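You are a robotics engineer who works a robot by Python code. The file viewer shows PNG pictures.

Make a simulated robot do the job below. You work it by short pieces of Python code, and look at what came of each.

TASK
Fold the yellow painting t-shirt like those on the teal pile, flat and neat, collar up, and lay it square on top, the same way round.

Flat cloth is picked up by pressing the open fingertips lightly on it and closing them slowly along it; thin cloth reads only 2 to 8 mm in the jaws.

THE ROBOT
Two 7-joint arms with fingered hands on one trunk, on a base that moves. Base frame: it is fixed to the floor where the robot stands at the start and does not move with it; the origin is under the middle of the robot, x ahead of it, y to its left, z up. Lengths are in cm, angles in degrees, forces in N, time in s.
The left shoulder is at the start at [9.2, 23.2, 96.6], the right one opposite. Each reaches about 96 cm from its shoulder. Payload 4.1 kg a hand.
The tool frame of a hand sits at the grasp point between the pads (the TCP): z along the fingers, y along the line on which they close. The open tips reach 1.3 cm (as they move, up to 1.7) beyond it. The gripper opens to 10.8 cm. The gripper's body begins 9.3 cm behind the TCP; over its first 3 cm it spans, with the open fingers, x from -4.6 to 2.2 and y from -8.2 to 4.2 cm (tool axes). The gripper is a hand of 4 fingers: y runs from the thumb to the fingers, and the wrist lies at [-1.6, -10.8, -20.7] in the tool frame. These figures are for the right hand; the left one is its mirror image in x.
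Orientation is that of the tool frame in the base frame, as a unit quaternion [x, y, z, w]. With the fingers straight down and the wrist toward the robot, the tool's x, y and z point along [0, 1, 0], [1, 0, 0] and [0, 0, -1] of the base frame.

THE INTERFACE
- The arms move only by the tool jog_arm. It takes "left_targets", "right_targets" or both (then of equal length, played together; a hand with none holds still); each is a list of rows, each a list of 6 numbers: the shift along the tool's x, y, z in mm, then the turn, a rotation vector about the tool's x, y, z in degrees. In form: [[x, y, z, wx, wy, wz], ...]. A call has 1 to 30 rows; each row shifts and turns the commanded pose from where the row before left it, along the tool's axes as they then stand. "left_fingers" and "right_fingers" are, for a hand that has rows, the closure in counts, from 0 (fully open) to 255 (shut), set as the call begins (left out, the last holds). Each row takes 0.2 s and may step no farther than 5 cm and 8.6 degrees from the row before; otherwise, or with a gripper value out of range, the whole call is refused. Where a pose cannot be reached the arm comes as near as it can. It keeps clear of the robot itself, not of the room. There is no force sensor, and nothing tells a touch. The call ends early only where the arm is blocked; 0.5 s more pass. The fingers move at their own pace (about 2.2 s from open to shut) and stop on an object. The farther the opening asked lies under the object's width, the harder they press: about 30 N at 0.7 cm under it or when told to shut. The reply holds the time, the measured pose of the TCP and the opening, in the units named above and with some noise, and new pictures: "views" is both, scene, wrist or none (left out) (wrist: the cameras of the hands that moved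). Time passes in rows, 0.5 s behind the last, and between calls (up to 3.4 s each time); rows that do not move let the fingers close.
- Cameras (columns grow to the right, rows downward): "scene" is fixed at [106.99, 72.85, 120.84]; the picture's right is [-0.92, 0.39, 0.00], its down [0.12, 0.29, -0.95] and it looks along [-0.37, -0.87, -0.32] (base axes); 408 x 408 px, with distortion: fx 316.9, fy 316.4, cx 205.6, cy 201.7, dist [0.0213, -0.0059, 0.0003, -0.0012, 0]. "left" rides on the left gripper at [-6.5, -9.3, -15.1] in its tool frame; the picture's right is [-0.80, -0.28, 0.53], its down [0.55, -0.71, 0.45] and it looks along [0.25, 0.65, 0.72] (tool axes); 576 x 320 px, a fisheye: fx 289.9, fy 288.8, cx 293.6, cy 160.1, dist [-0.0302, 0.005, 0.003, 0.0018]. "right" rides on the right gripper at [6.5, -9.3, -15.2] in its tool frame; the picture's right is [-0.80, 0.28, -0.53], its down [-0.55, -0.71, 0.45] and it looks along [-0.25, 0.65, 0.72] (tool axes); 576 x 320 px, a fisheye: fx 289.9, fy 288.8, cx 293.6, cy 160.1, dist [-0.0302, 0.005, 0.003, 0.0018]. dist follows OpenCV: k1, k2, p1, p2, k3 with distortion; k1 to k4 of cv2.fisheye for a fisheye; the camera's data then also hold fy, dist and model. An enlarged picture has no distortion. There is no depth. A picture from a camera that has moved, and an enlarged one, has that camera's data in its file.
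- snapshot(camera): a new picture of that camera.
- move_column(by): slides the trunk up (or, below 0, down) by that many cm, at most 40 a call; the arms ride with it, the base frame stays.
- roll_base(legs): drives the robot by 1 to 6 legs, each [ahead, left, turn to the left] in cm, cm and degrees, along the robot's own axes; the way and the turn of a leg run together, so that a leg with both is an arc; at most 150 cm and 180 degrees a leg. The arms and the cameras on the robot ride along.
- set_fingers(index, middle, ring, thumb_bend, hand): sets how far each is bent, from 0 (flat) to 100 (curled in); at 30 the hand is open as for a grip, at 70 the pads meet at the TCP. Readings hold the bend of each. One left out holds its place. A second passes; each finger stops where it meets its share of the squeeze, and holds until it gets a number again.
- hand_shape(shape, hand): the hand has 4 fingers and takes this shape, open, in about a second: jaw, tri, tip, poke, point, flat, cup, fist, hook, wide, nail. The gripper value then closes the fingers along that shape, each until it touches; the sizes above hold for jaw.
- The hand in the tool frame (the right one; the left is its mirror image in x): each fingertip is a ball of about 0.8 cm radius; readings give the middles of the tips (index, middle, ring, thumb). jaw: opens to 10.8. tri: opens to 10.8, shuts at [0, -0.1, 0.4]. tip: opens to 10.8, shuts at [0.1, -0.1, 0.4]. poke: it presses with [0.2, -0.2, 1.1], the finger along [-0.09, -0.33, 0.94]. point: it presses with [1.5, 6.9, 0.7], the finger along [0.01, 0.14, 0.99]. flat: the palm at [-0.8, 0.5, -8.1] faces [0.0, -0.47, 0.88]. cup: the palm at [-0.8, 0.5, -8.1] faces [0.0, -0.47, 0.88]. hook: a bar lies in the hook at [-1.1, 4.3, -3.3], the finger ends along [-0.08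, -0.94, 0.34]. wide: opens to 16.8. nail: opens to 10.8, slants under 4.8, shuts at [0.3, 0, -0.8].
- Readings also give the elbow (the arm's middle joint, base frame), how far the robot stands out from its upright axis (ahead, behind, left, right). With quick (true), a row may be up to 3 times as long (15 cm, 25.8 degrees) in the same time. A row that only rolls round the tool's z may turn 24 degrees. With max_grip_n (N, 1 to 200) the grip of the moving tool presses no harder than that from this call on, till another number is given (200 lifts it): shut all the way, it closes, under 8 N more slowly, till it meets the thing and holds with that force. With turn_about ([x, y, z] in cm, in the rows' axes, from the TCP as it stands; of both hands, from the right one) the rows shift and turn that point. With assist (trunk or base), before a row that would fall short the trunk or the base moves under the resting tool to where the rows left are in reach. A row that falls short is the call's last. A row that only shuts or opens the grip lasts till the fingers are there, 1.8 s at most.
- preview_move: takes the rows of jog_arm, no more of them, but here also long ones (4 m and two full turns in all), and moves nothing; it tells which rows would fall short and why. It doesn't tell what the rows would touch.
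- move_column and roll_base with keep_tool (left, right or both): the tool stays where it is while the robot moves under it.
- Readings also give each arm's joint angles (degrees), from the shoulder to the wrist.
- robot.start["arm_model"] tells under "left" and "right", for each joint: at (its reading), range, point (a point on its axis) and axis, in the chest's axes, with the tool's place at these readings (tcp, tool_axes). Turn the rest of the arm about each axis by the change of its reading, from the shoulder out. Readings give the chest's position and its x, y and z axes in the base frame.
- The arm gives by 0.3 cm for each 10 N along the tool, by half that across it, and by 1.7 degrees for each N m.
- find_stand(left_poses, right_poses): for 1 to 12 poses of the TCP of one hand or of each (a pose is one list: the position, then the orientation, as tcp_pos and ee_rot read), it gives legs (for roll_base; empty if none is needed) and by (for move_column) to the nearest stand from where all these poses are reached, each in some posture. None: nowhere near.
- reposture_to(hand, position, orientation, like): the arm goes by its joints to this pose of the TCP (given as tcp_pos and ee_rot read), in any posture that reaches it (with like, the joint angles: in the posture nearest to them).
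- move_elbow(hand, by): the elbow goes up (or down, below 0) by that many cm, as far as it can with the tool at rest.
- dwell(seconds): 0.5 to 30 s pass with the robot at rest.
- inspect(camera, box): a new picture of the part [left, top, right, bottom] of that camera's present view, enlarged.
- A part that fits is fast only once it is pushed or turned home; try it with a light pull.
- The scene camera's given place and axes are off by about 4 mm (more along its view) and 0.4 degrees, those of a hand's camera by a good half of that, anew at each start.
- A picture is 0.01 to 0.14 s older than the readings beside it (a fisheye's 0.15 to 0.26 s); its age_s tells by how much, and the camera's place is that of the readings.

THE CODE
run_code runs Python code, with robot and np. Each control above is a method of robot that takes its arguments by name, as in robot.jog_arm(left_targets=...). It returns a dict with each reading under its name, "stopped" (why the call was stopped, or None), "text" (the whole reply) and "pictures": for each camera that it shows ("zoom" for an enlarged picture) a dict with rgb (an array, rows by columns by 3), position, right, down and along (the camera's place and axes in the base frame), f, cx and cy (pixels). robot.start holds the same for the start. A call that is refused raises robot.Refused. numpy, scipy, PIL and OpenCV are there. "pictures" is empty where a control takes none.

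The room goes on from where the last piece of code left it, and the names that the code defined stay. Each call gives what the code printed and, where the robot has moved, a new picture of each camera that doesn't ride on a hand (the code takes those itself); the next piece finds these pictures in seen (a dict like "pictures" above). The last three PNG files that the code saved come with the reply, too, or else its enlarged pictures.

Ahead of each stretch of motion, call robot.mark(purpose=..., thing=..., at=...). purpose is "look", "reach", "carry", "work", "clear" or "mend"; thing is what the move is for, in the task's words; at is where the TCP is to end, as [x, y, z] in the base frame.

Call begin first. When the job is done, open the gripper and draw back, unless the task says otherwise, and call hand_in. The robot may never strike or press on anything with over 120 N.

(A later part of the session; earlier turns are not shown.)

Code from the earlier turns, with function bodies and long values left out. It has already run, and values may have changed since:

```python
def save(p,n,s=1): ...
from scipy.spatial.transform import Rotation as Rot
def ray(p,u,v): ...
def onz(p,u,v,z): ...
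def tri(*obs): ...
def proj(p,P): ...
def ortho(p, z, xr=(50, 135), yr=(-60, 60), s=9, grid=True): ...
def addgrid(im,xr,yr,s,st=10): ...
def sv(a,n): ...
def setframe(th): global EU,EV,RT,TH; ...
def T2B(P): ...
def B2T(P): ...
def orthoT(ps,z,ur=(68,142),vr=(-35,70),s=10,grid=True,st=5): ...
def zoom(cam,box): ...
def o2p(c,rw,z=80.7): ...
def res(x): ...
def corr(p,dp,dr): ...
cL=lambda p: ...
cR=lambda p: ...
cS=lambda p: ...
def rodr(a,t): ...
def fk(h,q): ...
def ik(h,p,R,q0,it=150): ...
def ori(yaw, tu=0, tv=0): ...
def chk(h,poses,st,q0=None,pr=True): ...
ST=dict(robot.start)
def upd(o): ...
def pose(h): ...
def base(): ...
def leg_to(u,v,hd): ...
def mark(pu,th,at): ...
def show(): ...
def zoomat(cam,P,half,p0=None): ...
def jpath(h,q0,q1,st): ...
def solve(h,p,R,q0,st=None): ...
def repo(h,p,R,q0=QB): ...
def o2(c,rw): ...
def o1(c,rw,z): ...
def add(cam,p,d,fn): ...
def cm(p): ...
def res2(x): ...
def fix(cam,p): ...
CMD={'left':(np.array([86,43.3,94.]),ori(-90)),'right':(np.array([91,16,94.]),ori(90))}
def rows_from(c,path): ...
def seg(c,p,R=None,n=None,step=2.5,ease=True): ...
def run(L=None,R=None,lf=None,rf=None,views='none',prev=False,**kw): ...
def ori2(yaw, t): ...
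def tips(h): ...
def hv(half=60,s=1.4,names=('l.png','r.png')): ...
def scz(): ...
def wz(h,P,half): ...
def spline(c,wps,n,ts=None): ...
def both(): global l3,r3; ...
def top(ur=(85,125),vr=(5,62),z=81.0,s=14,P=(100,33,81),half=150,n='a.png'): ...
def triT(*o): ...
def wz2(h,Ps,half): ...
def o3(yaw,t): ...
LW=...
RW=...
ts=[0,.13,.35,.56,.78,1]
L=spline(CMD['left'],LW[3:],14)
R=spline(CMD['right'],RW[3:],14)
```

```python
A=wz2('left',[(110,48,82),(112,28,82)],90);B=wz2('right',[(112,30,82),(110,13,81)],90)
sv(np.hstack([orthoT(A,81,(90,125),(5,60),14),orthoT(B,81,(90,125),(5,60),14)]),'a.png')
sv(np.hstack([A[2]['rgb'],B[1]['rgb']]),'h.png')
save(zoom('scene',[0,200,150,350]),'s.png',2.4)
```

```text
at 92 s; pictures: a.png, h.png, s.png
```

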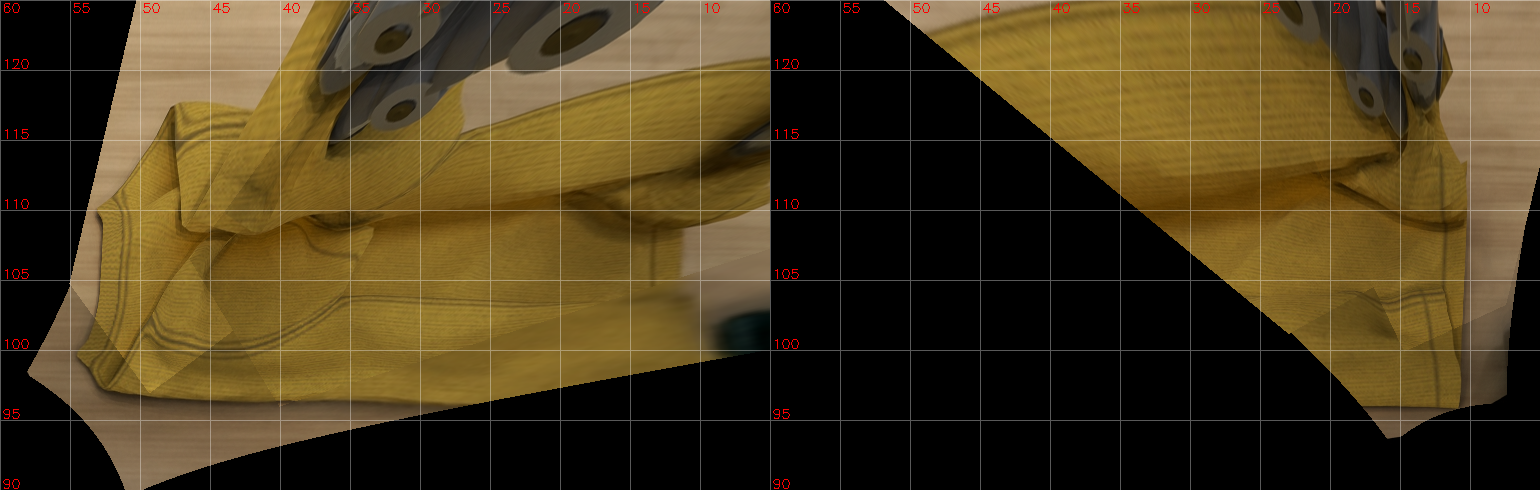

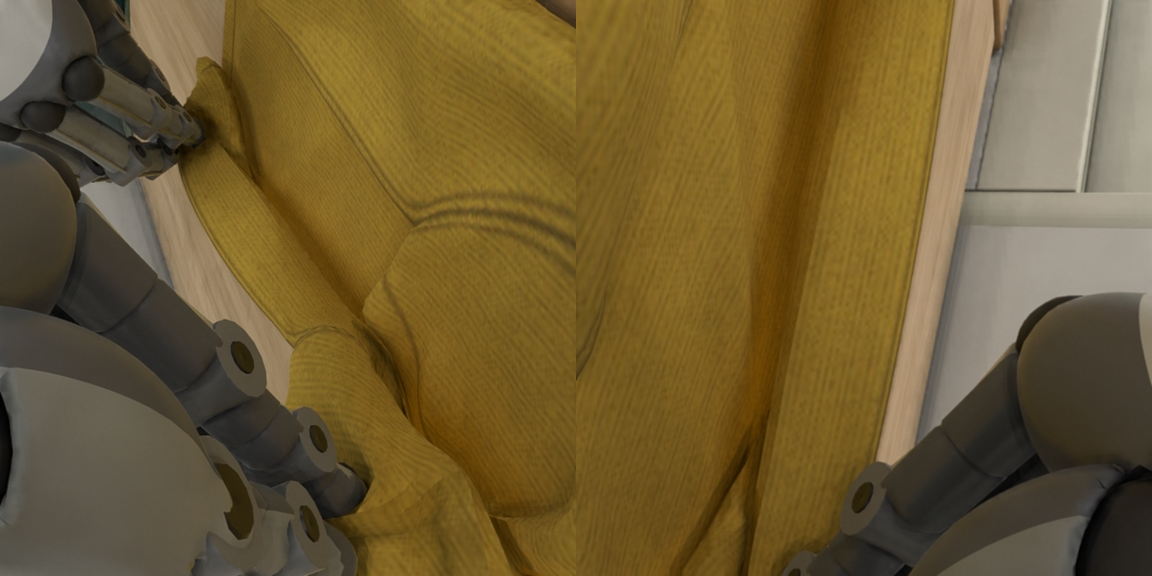

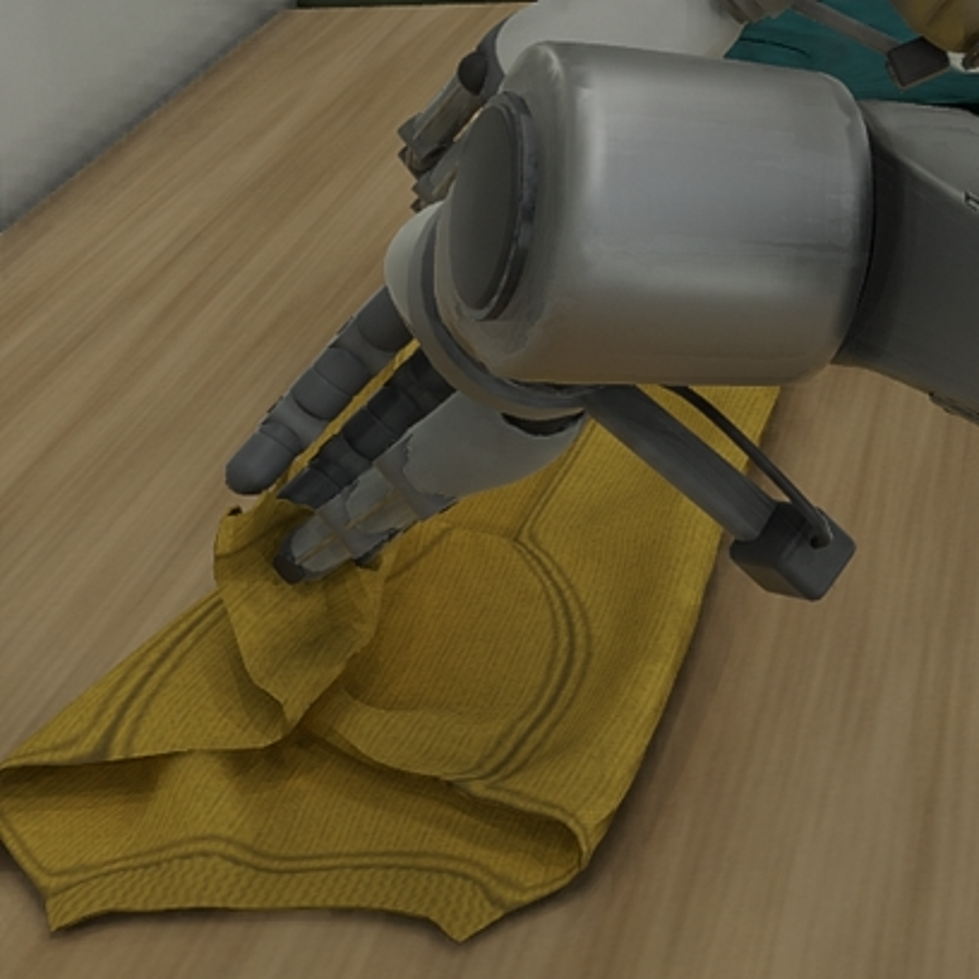

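```python
mark('work','yellow t-shirt, fold the far side in',(101.3,44.8,85.2))
L=spline(CMD['left'],[((101.3,44.8,85.2),ori2(-95,55))],8);R=spline(CMD['right'],[((107.6,13.6,83.7),ori2(61,52))],8)
run(L,R,prev=True)
o=run(L,R)
print('elbows',B2T(ST['right_elbow']).round(),B2T(ST['left_elbow']).round())
A=wz2('left',[(110,48,82),(110,28,82)],90);B=wz2('right',[(110,30,82),(110,13,81)],90)
sv(np.hstack([orthoT(A,81,(90,125),(5,60),14),orthoT(B,81,(90,125),(5,60),14)]),'a.png')
sv(np.hstack([A[2]['rgb'],B[1]['rgb']]),'h.png')
save(zoom('scene',[0,190,170,360]),'s.png',2.4)
```

```text
every row is in reach
left fingertips at the last pose, as now bent (base frame): [[109.7, 12.5, 84.0], [110.7, 12.1, 85.6], [111.5, 12.7, 87.4], [110.6, 13.6, 84.8]]
right fingertips at the last pose, as now bent (base frame): [[107.3, -18.0, 82.7], [107.9, -18.9, 84.2], [108.1, -19.7, 85.9], [106.6, -19.2, 83.4]]
left at [101.34  44.81  85.27] off [0.04 0.01 0.07] ang 0.4 gap 0.0 bend [64.0, 67.0, 72.0, 70.0] q [ -1.  46. -50. 119.   7. -19. -44.]
right at [107.53  13.76  83.71] off [-0.07  0.16  0.01] ang 0.2 gap 0.02 bend [69.0, 70.0, 72.0, 70.0] q [  3.  30. -50. 108. -30. -44.  -3.]
elbows [ 64. -11.  96.] [ 61.  79. 102.]
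at 95 s; pictures: scene, a.png, h.png, s.png
```

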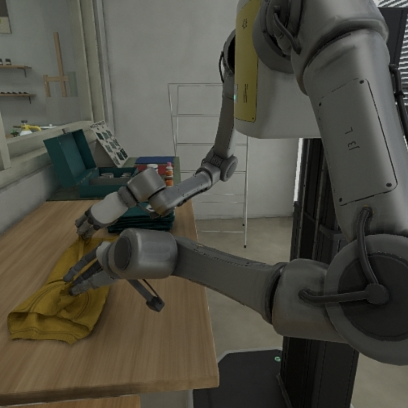

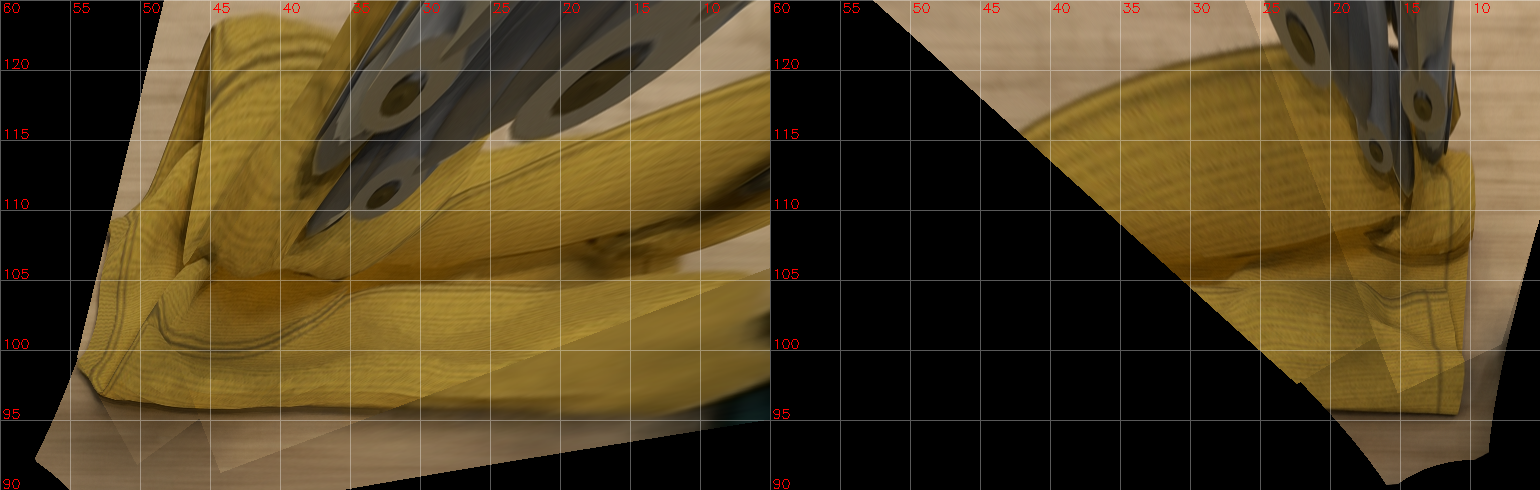

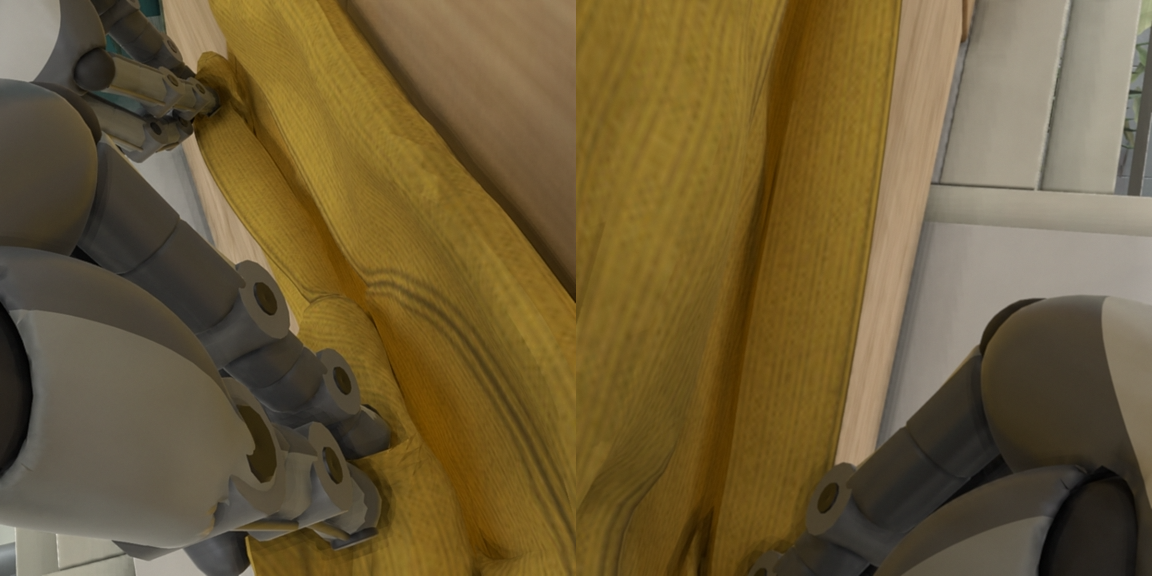

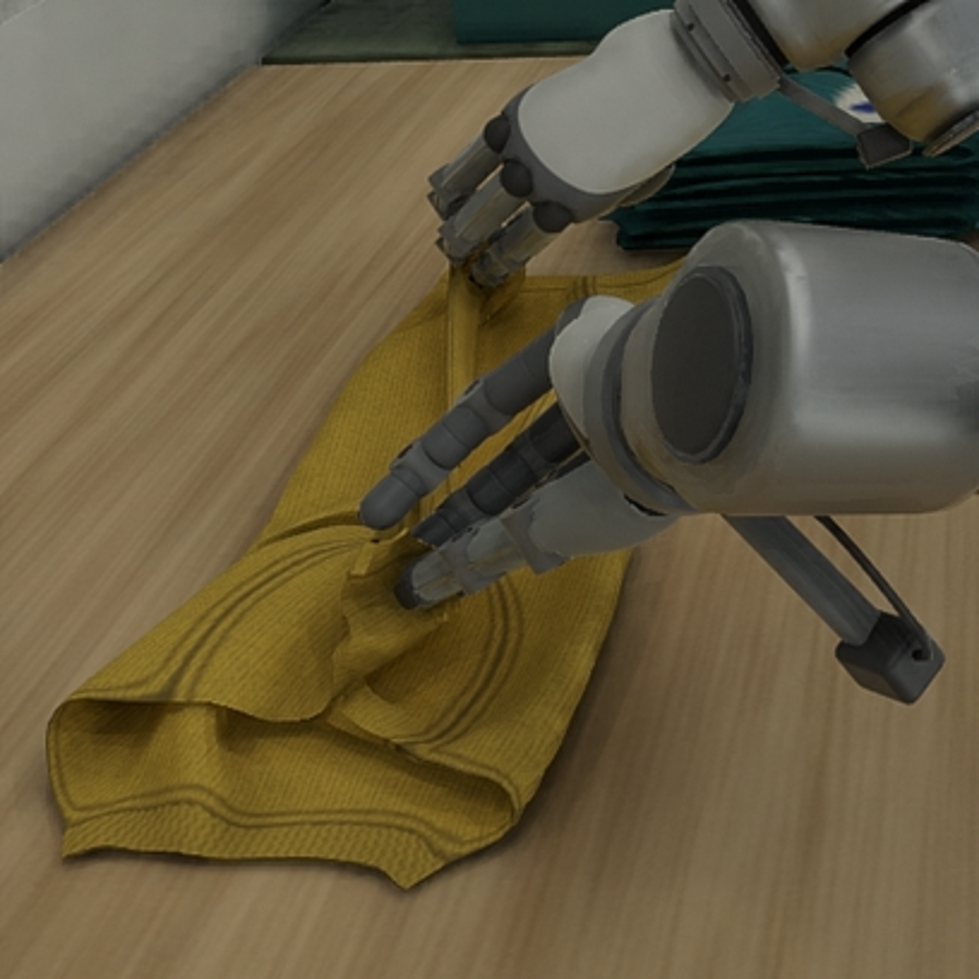

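```python
Z=scz();sv(orthoT(Z,80.8,(88,125),(5,60),18),'b.png')
save(zoom('scene',[0,290,100,360]),'s.png',2.4)
save(zoom('scene',[30,215,130,315]),'a.png',2.4)
```

```text
at 95 s; pictures: b.png, s.png, a.png
```

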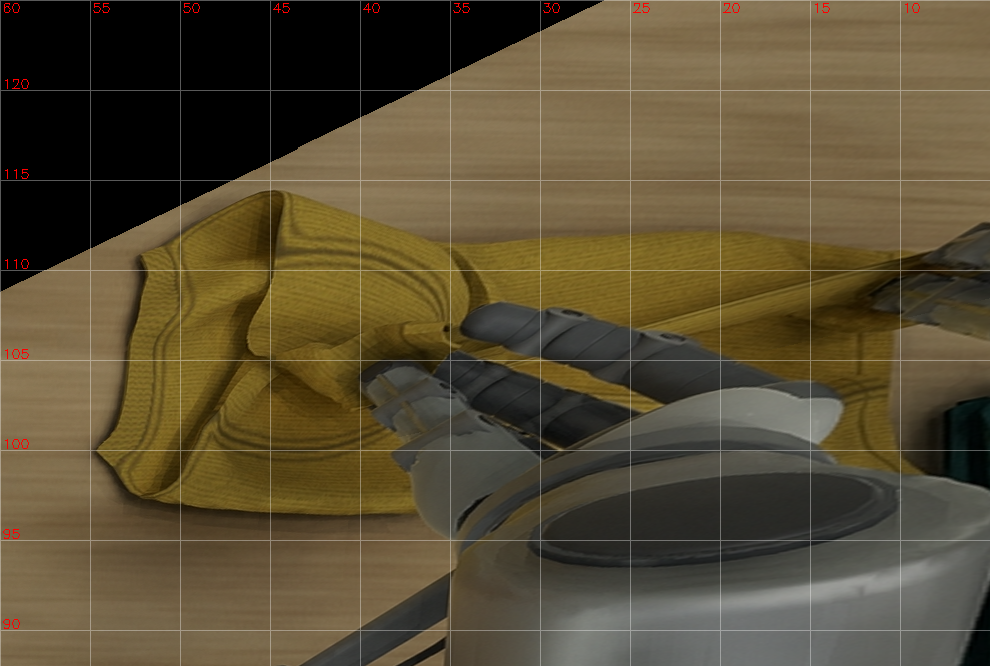

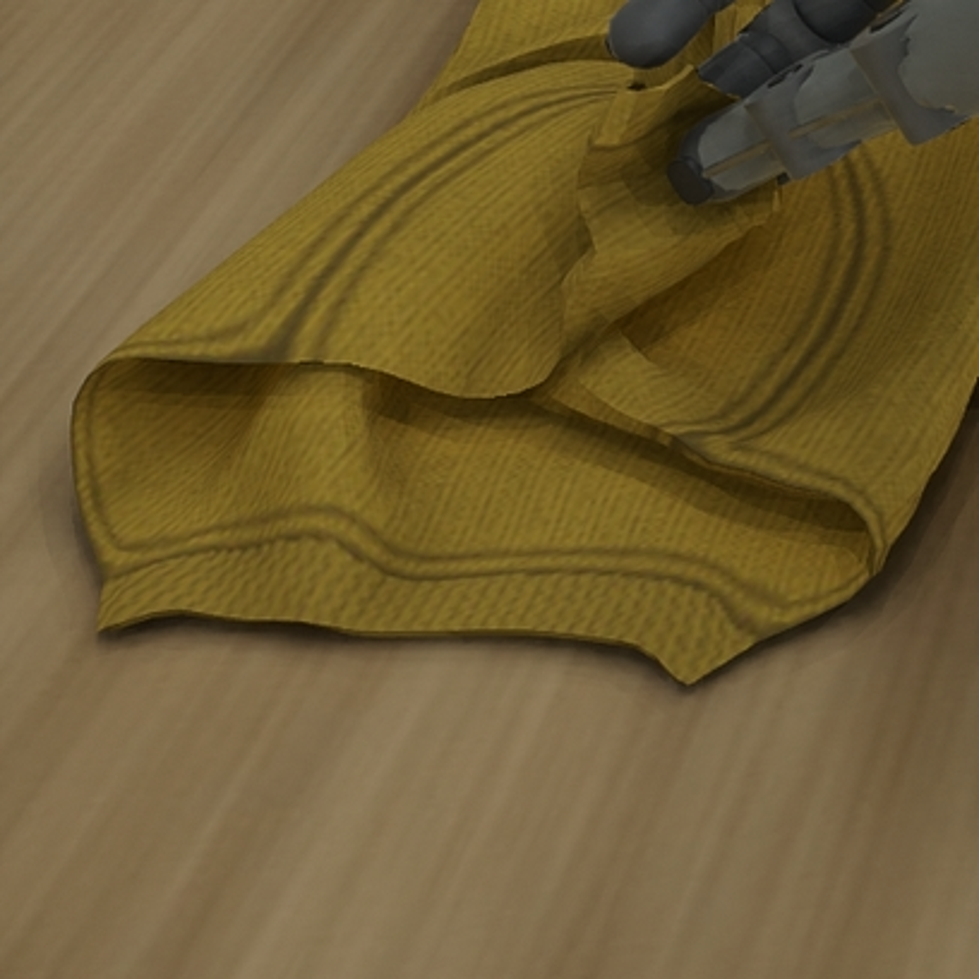

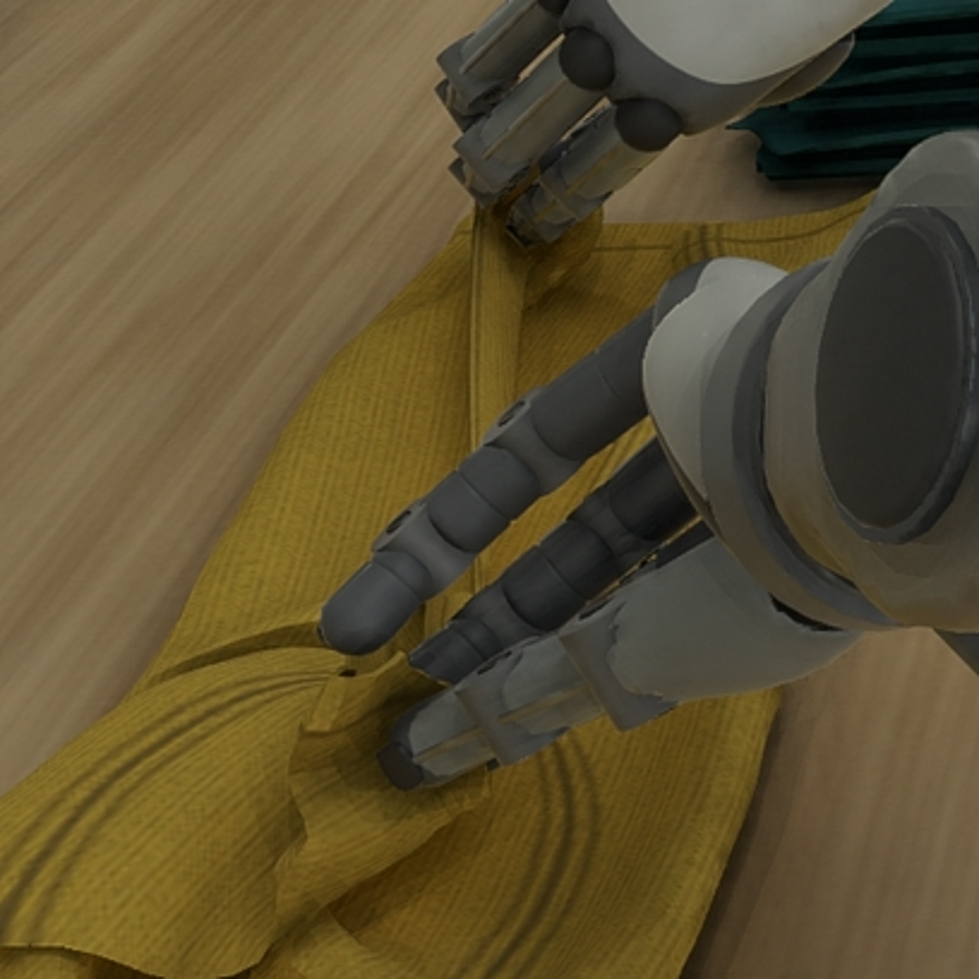

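```python
mark('work','yellow t-shirt, fold the far side in',(104.3,47.6,84.6))
L=spline(CMD['left'],[((104.3,47.6,84.6),ori2(-95,58))],8);R=spline(CMD['right'],[((109.3,13.2,83.2),ori2(61,55))],8)
o=run(L,R)
print('elbows',B2T(ST['right_elbow']).round(),B2T(ST['left_elbow']).round())
Z=scz();sv(orthoT(Z,80.8,(88,125),(5,60),18),'b.png')
save(zoom('scene',[0,190,170,360]),'s.png',2.4)
```

```text
left at [104.3   47.22  84.68] off [ 0.   -0.38  0.08] ang 1.0 gap 0.0 bend [63.0, 67.0, 72.0, 70.0] q [  1.  48. -49. 114.   9. -11. -46.]
right at [109.27  13.65  83.27] off [-0.03  0.45  0.07] ang 0.4 gap 0.02 bend [68.0, 70.0, 72.0, 70.0] q [  4.  28. -49. 103. -34. -40.  -2.]
elbows [ 65. -11.  96.] [ 63.  80. 103.]
at 97 s; pictures: scene, b.png, s.png
```

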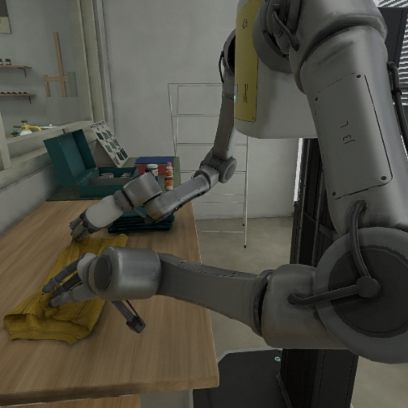

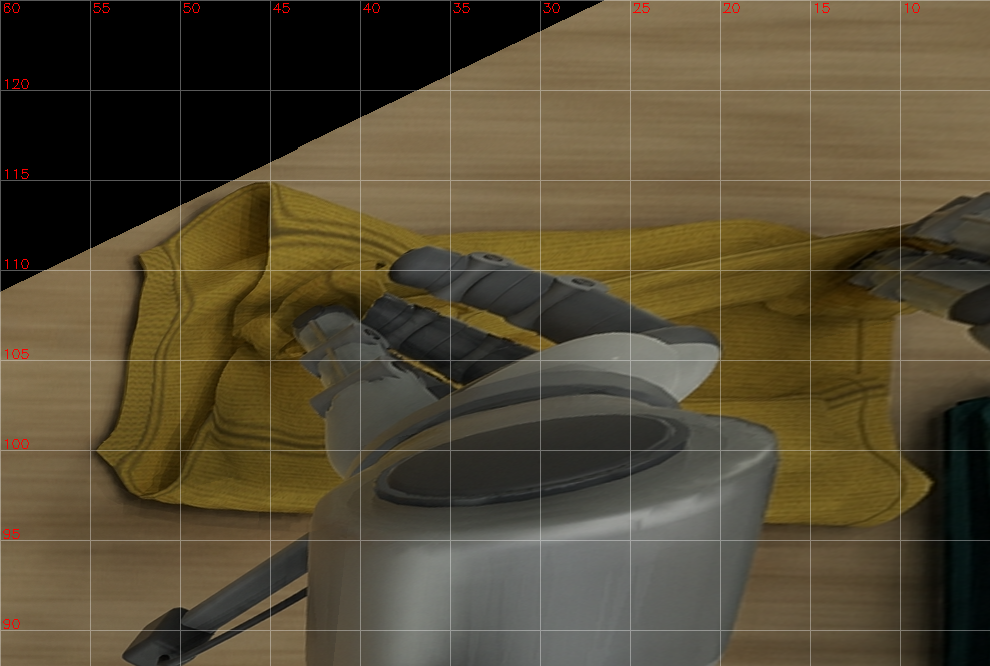

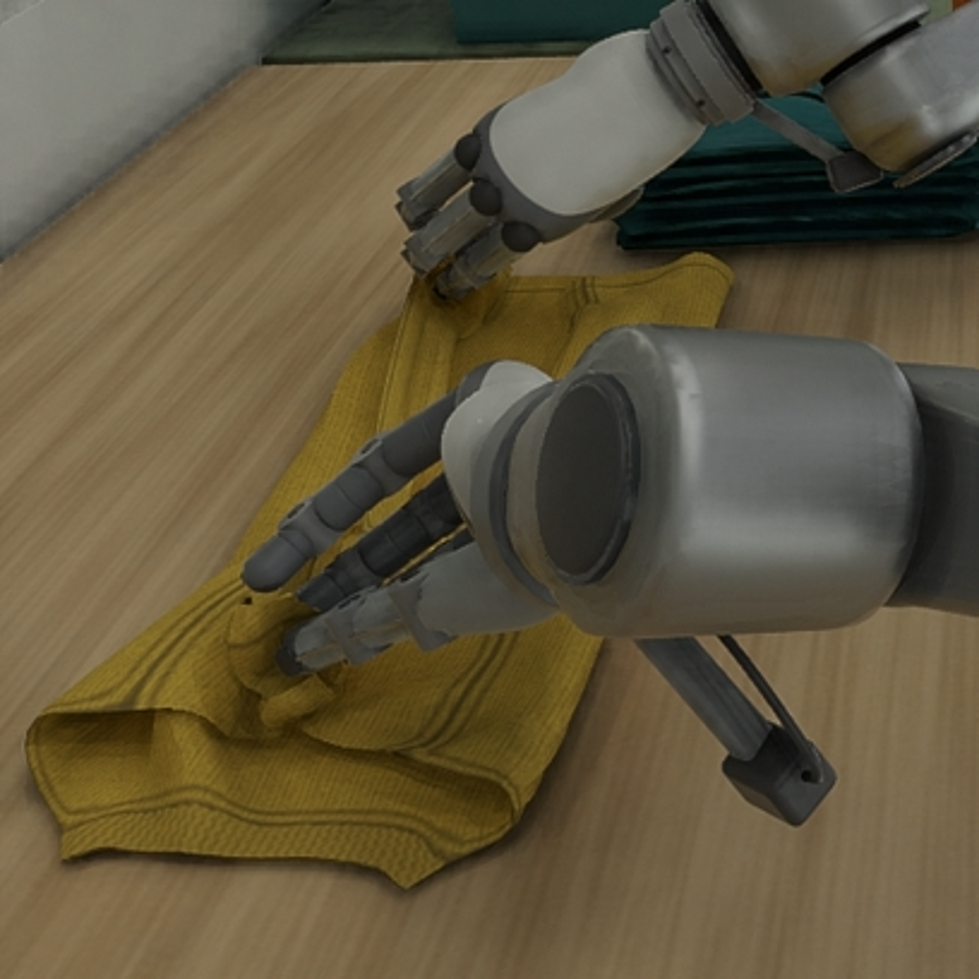

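```python
L=spline(CMD['left'],[((102.9,45.9,85.6),ori2(-95,60)),((101.2,45.5,84.6),ori2(-95,62))],7);R=spline(CMD['right'],[((108.4,13.9,83.8),ori2(61,55)),((107.3,13.8,83.1),ori2(61,55))],7)
o=run(L,R)
mark('clear','yellow t-shirt, far side',(103,46,95))
L=[CMD['left']]*3;R=[CMD['right']]*3
L+=spline(L[-1],[((98.5,45.5,86.3),ori2(-95,55)),((99,46,91),ori2(-92,25)),((104,46,95),ori(-90))],17,ts=[0,.25,.65,1])
R+=spline(R[-1],[((104.8,13.8,85),ori2(62,48)),((104.5,14,90),ori2(76,22)),((107,15,95),ori(90))],17,ts=[0,.25,.65,1])
run(L,R,prev=True)
o=run(L,R,lf=150,rf=150)
both()
Z=scz();sv(orthoT(Z,80.8,(88,125),(5,60),18),'b.png')
save(zoom('scene',[0,190,170,360]),'s.png',2.4)
```

```text
left at [101.2   45.39  84.81] off [ 0.   -0.11  0.21] ang 0.5 gap 0.0 bend [63.0, 67.0, 72.0, 70.0] q [ -6.  44. -47. 116.   1. -11. -48.]
right at [107.22  14.02  83.13] off [-0.08  0.22  0.03] ang 0.2 gap 0.02 bend [68.0, 70.0, 72.0, 70.0] q [  1.  28. -49. 105. -36. -42.  -2.]
every row is in reach
left fingertips at the last pose, as now bent (base frame): [[111.8, 13.1, 94.4], [113.3, 12.6, 94.4], [115.6, 12.8, 95.0], [112.9, 14.1, 94.6]]
right fingertips at the last pose, as now bent (base frame): [[106.0, -16.1, 94.5], [107.7, -16.8, 94.4], [109.3, -17.7, 95.0], [106.4, -17.6, 94.6]]
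left at [104.1   46.02  95.11] off [0.1  0.02 0.11] ang 0.5 gap 4.43 bend [54.0, 54.0, 54.0, 53.0] q [ 41.  60. -55. 121.  86. -56. -32.]
right at [107.09  14.95  95.04] off [ 0.09 -0.05  0.04] ang 0.3 gap 4.34 bend [54.0, 53.0, 54.0, 54.0] q [ 43.  55. -54. 116.  84. -59. -32.]
at 104 s; pictures: scene, lr.png, b.png, s.png
```

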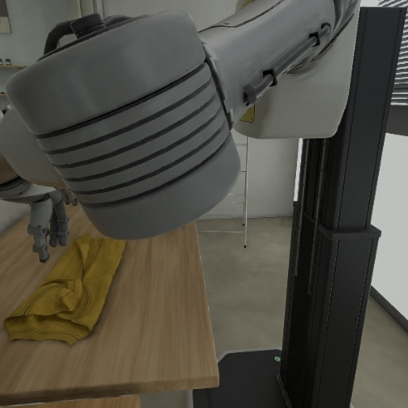

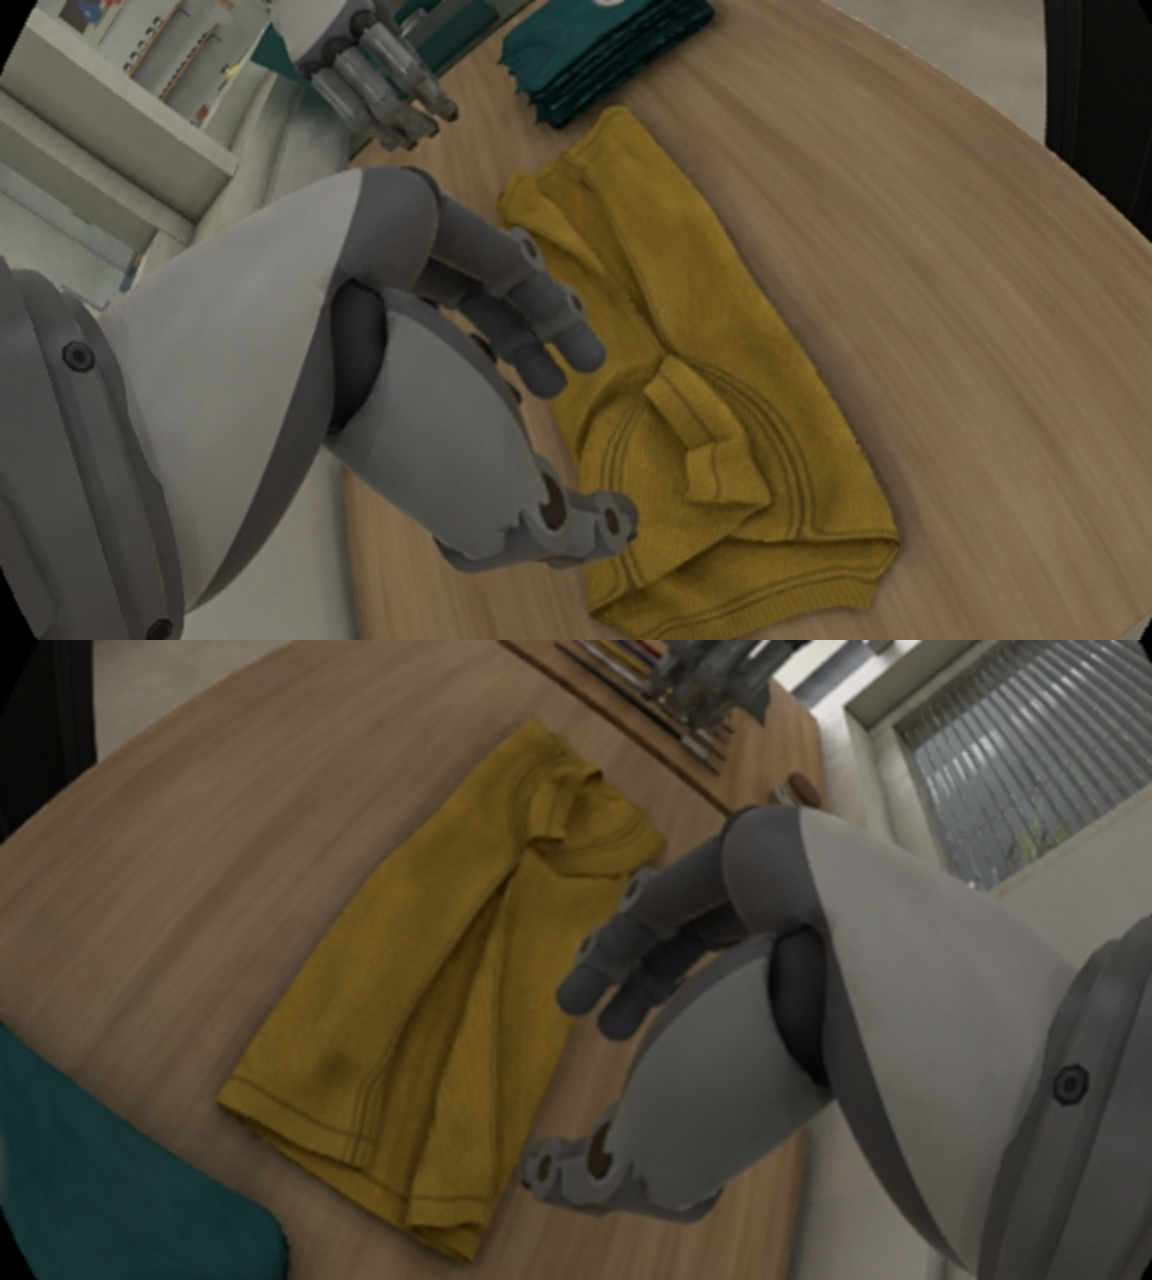

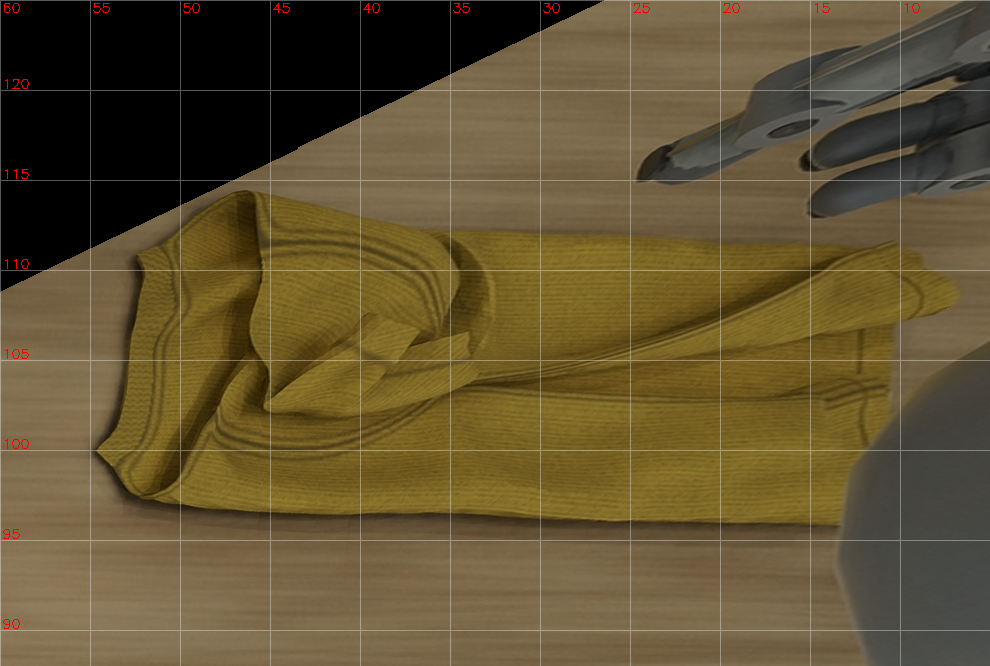

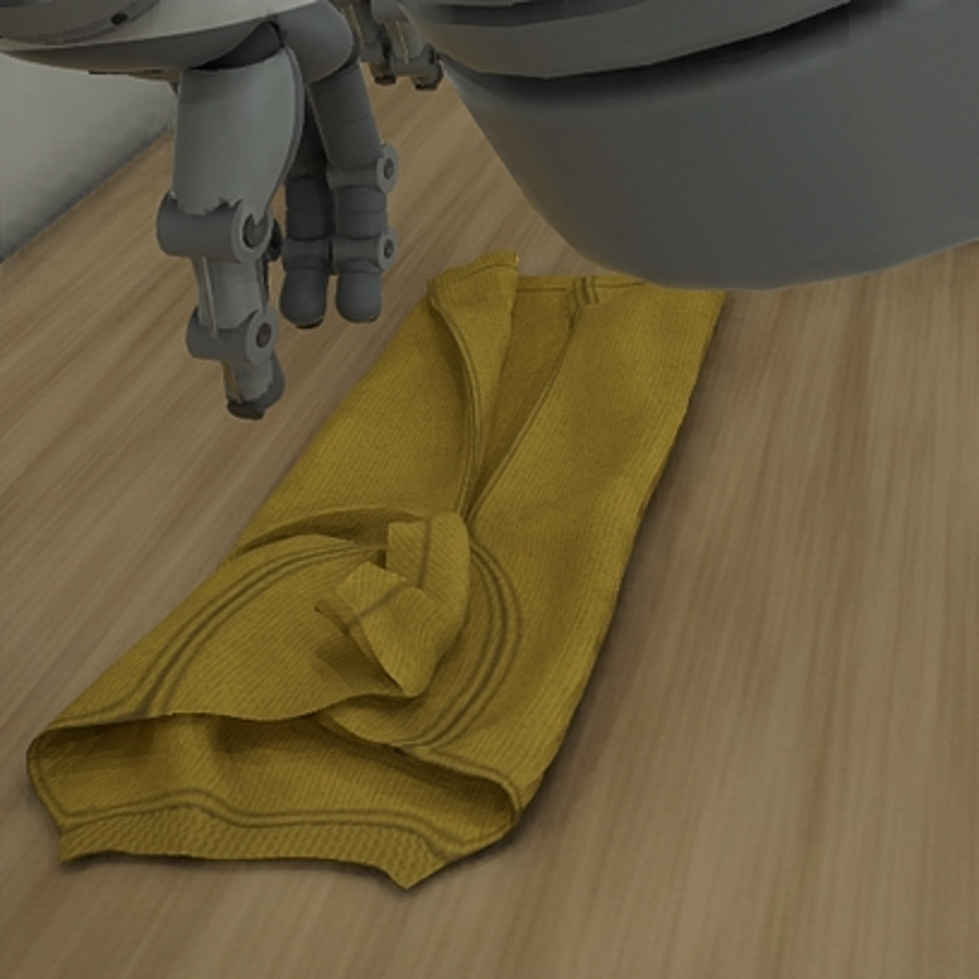

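```python
A=wz2('left',[(104,22,82),(105,43,82)],75);B=wz2('right',[(105,42,82),(106,17,82)],75)
sv(np.vstack([orthoT(A,81.5,(92,119),(5,60),20),orthoT(B,81.5,(92,119),(5,60),20)]),'a.png')
sv(np.hstack([A[2]['rgb'],B[2]['rgb']]),'h.png')
ZC=fix('scene',zoom('scene',[0,265,90,355]));save(ZC,'s.png',2)
```

```text
at 104 s; pictures: a.png, h.png, s.png
```

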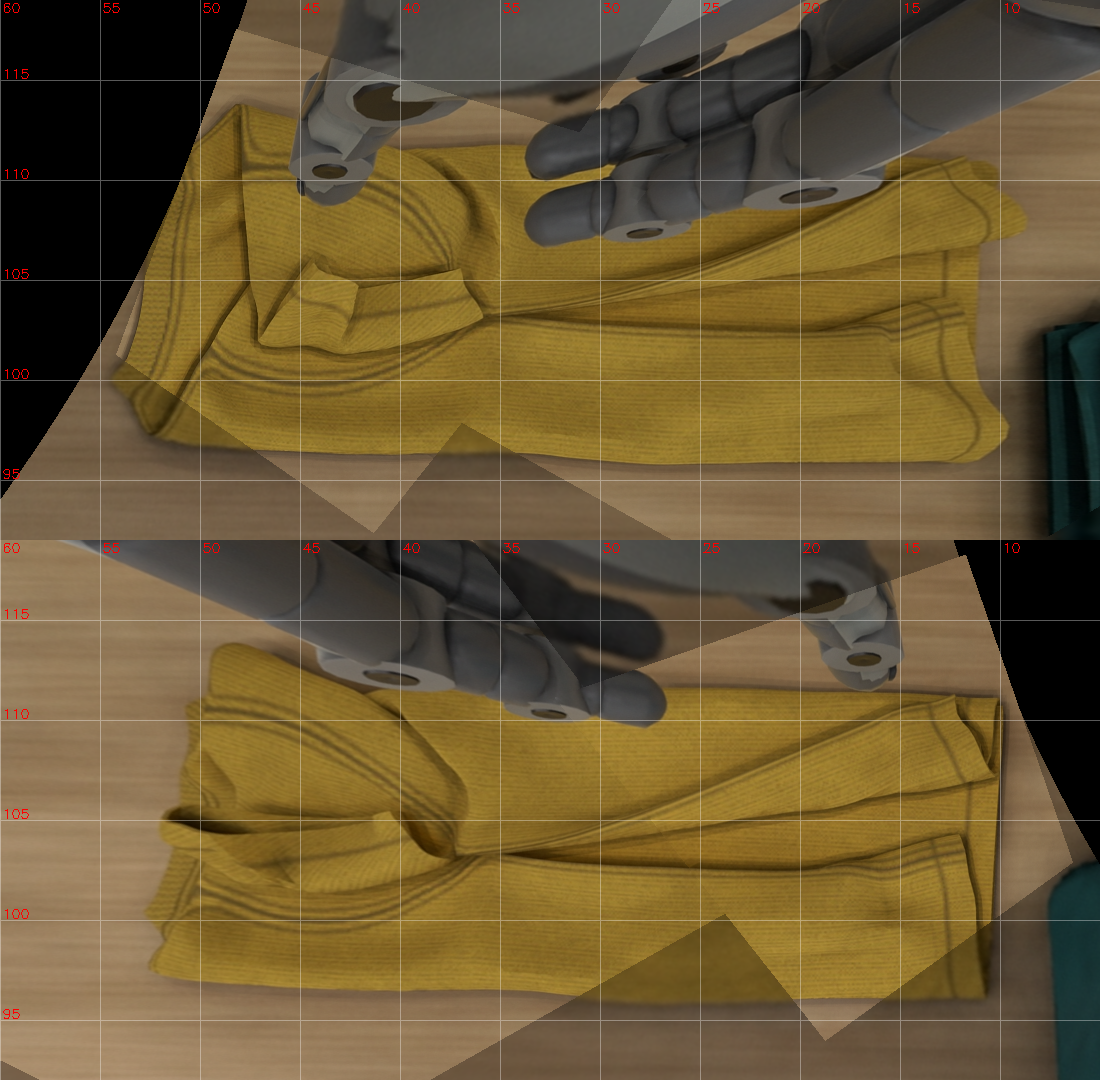

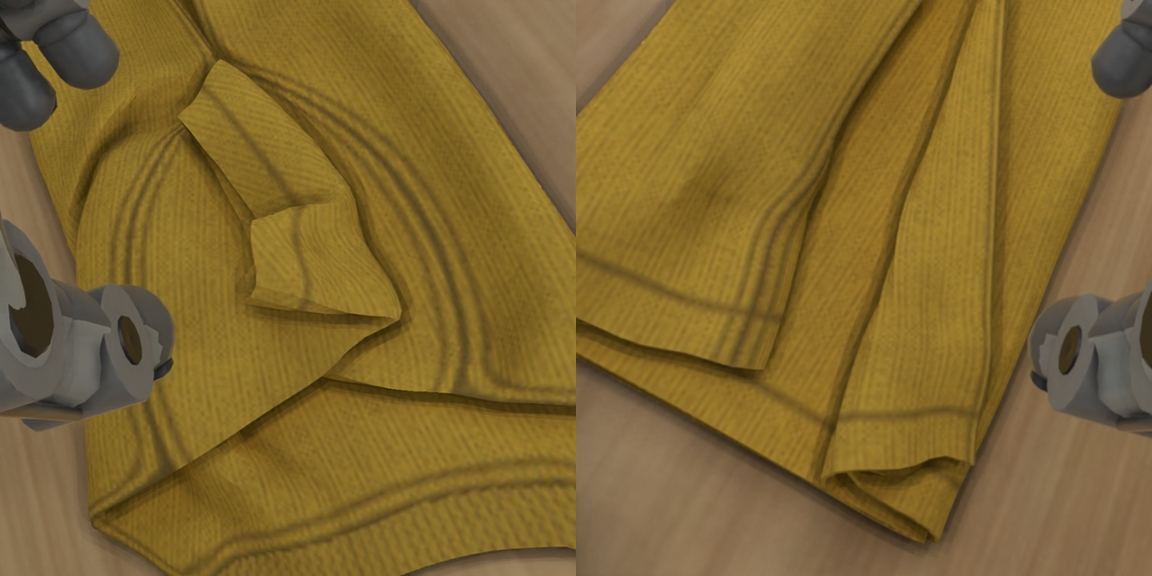

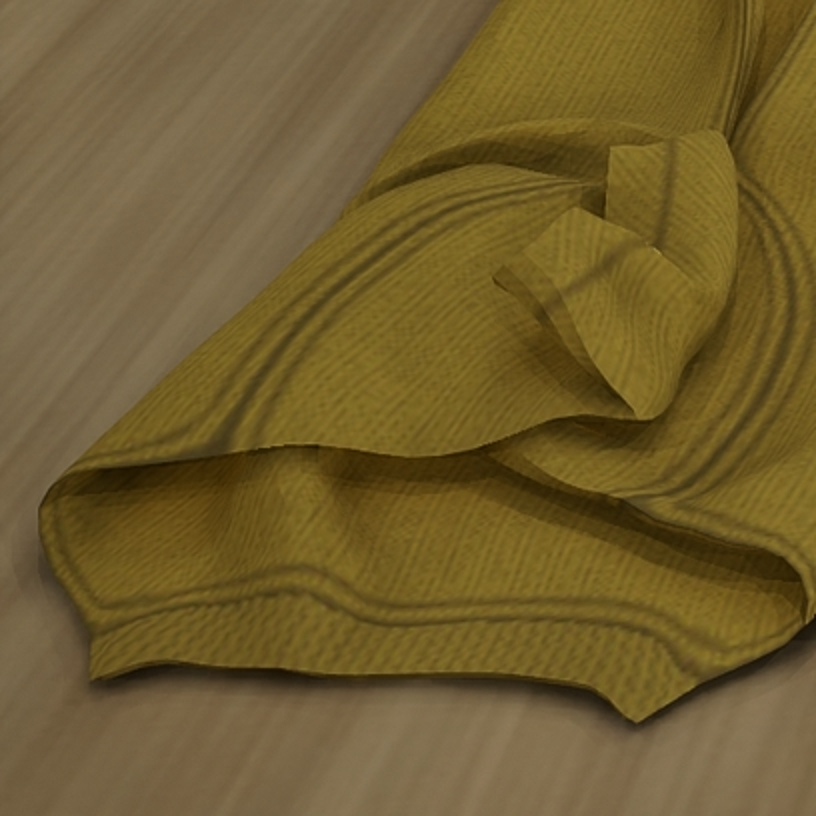

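```python
a=A[2]
for n,p,q in(('tip',(248,298),(495,278)),('sb',(180,117),(608,147)),('bend',(401,320),(640,418)),('shoulder seam',(172,470),(232,450)),('fold top',(92,520),(45,500)),('cuff mid',(252,220),(578,208)),('sb bend',(220,59),(722,133))):
    print(n,triT((a,*p),(ZC,q[0]/2,q[1]/2)))
```

```text
tip (array([105. ,  45.6,  84.8]), [0.02, 0.02])
sb (array([105. ,  38.3,  83.4]), [0.0, 0.0])
bend (array([101.8,  47.4,  82.3]), [0.02, 0.02])
shoulder seam (array([109.8,  48.2,  82.8]), [0.15, 0.15])
fold top (array([113.5,  48.1,  81.8]), [0.03, 0.03])
cuff mid (array([103.8,  43.9,  85.2]), [0.03, 0.03])
sb bend (array([102.9,  36.6,  82.6]), [0.01, 0.01])
at 104 s; pictures: none, as the robot has not moved
```

```python
mark('mend','yellow t-shirt, curled far cuff and edge',(96.8,43.2,83.2))
L=spline(CMD['left'],[((108.5,44,89),ori(-90)),((109.3,43,84.0),ori(-90))],10)
R=spline(CMD['right'],[((108,26,88.5),ori(90)),((108.2,29.3,82.65),ori(90))],10)
# keep the hands apart: left strokes first, then rises as the right starts
def gapLR(L,R):
    n=max(len(L),len(R));return min(np.linalg.norm(L[min(i,len(L)-1)][0]-R[min(i,len(R)-1)][0]) for i in range(n))
L+=spline(L[-1],[((103,43,84.0),ori(-90)),((100,43.1,83.4),ori(-90)),((96.8,43.2,83.1),ori(-90))],16,ts=[0,.5,.75,1])
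R+=spline(R[-1],[((105.8,25.6,82.65),ori(90)),((104.2,20.6,82.65),ori(90)),((102.8,16,82.6),ori(90)),((101,13.6,82.55),ori(90))],18)
print(gapLR(L,R));run(L,R,prev=True)
```

```text
13.810231714203775
every row is in reach
left fingertips at the last pose, as now bent (base frame): [[103.6, 10.5, 82.7], [105.3, 10.0, 82.7], [107.0, 9.4, 83.1], [106.5, 16.0, 82.8]]
right fingertips at the last pose, as now bent (base frame): [[100.8, -13.4, 82.1], [102.5, -14.0, 82.1], [104.2, -14.5, 82.6], [100.0, -19.6, 82.3]]
at 104 s; pictures: scene
```

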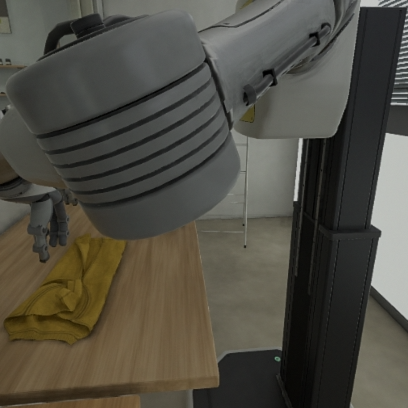

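```python
o=run(L,R,lf=207,rf=215)
def look(ur=(90,119),z=81.5,sc=True):
    global A,B
    A=wz2('left',[(104,22,82),(105,43,82)],85);B=wz2('right',[(105,42,82),(106,17,82)],85)
    sv(np.vstack([orthoT(A,z,ur,(5,60),18),orthoT(B,z,ur,(5,60),18)]),'a.png')
    if sc:
        sv(orthoT(scz(),81,(88,125),(5,60),18),'b.png')
        save(zoom('scene',[0,190,170,360]),'s.png',2.4)
look()
```

```text
left at [96.95 43.32 82.93] off [ 0.15  0.12 -0.17] ang 0.5 gap 2.09 bend [63.0, 62.0, 62.0, 62.0] q [ 28.  53. -62. 120.  66. -50. -30.]
right at [101.15  13.52  82.61] off [ 0.15 -0.08  0.06] ang 0.5 gap 1.71 bend [64.0, 64.0, 64.0, 64.0] q [ 32.  53. -61. 114.  73. -49. -36.]
at 110 s; pictures: scene, a.png, b.png, s.png
```

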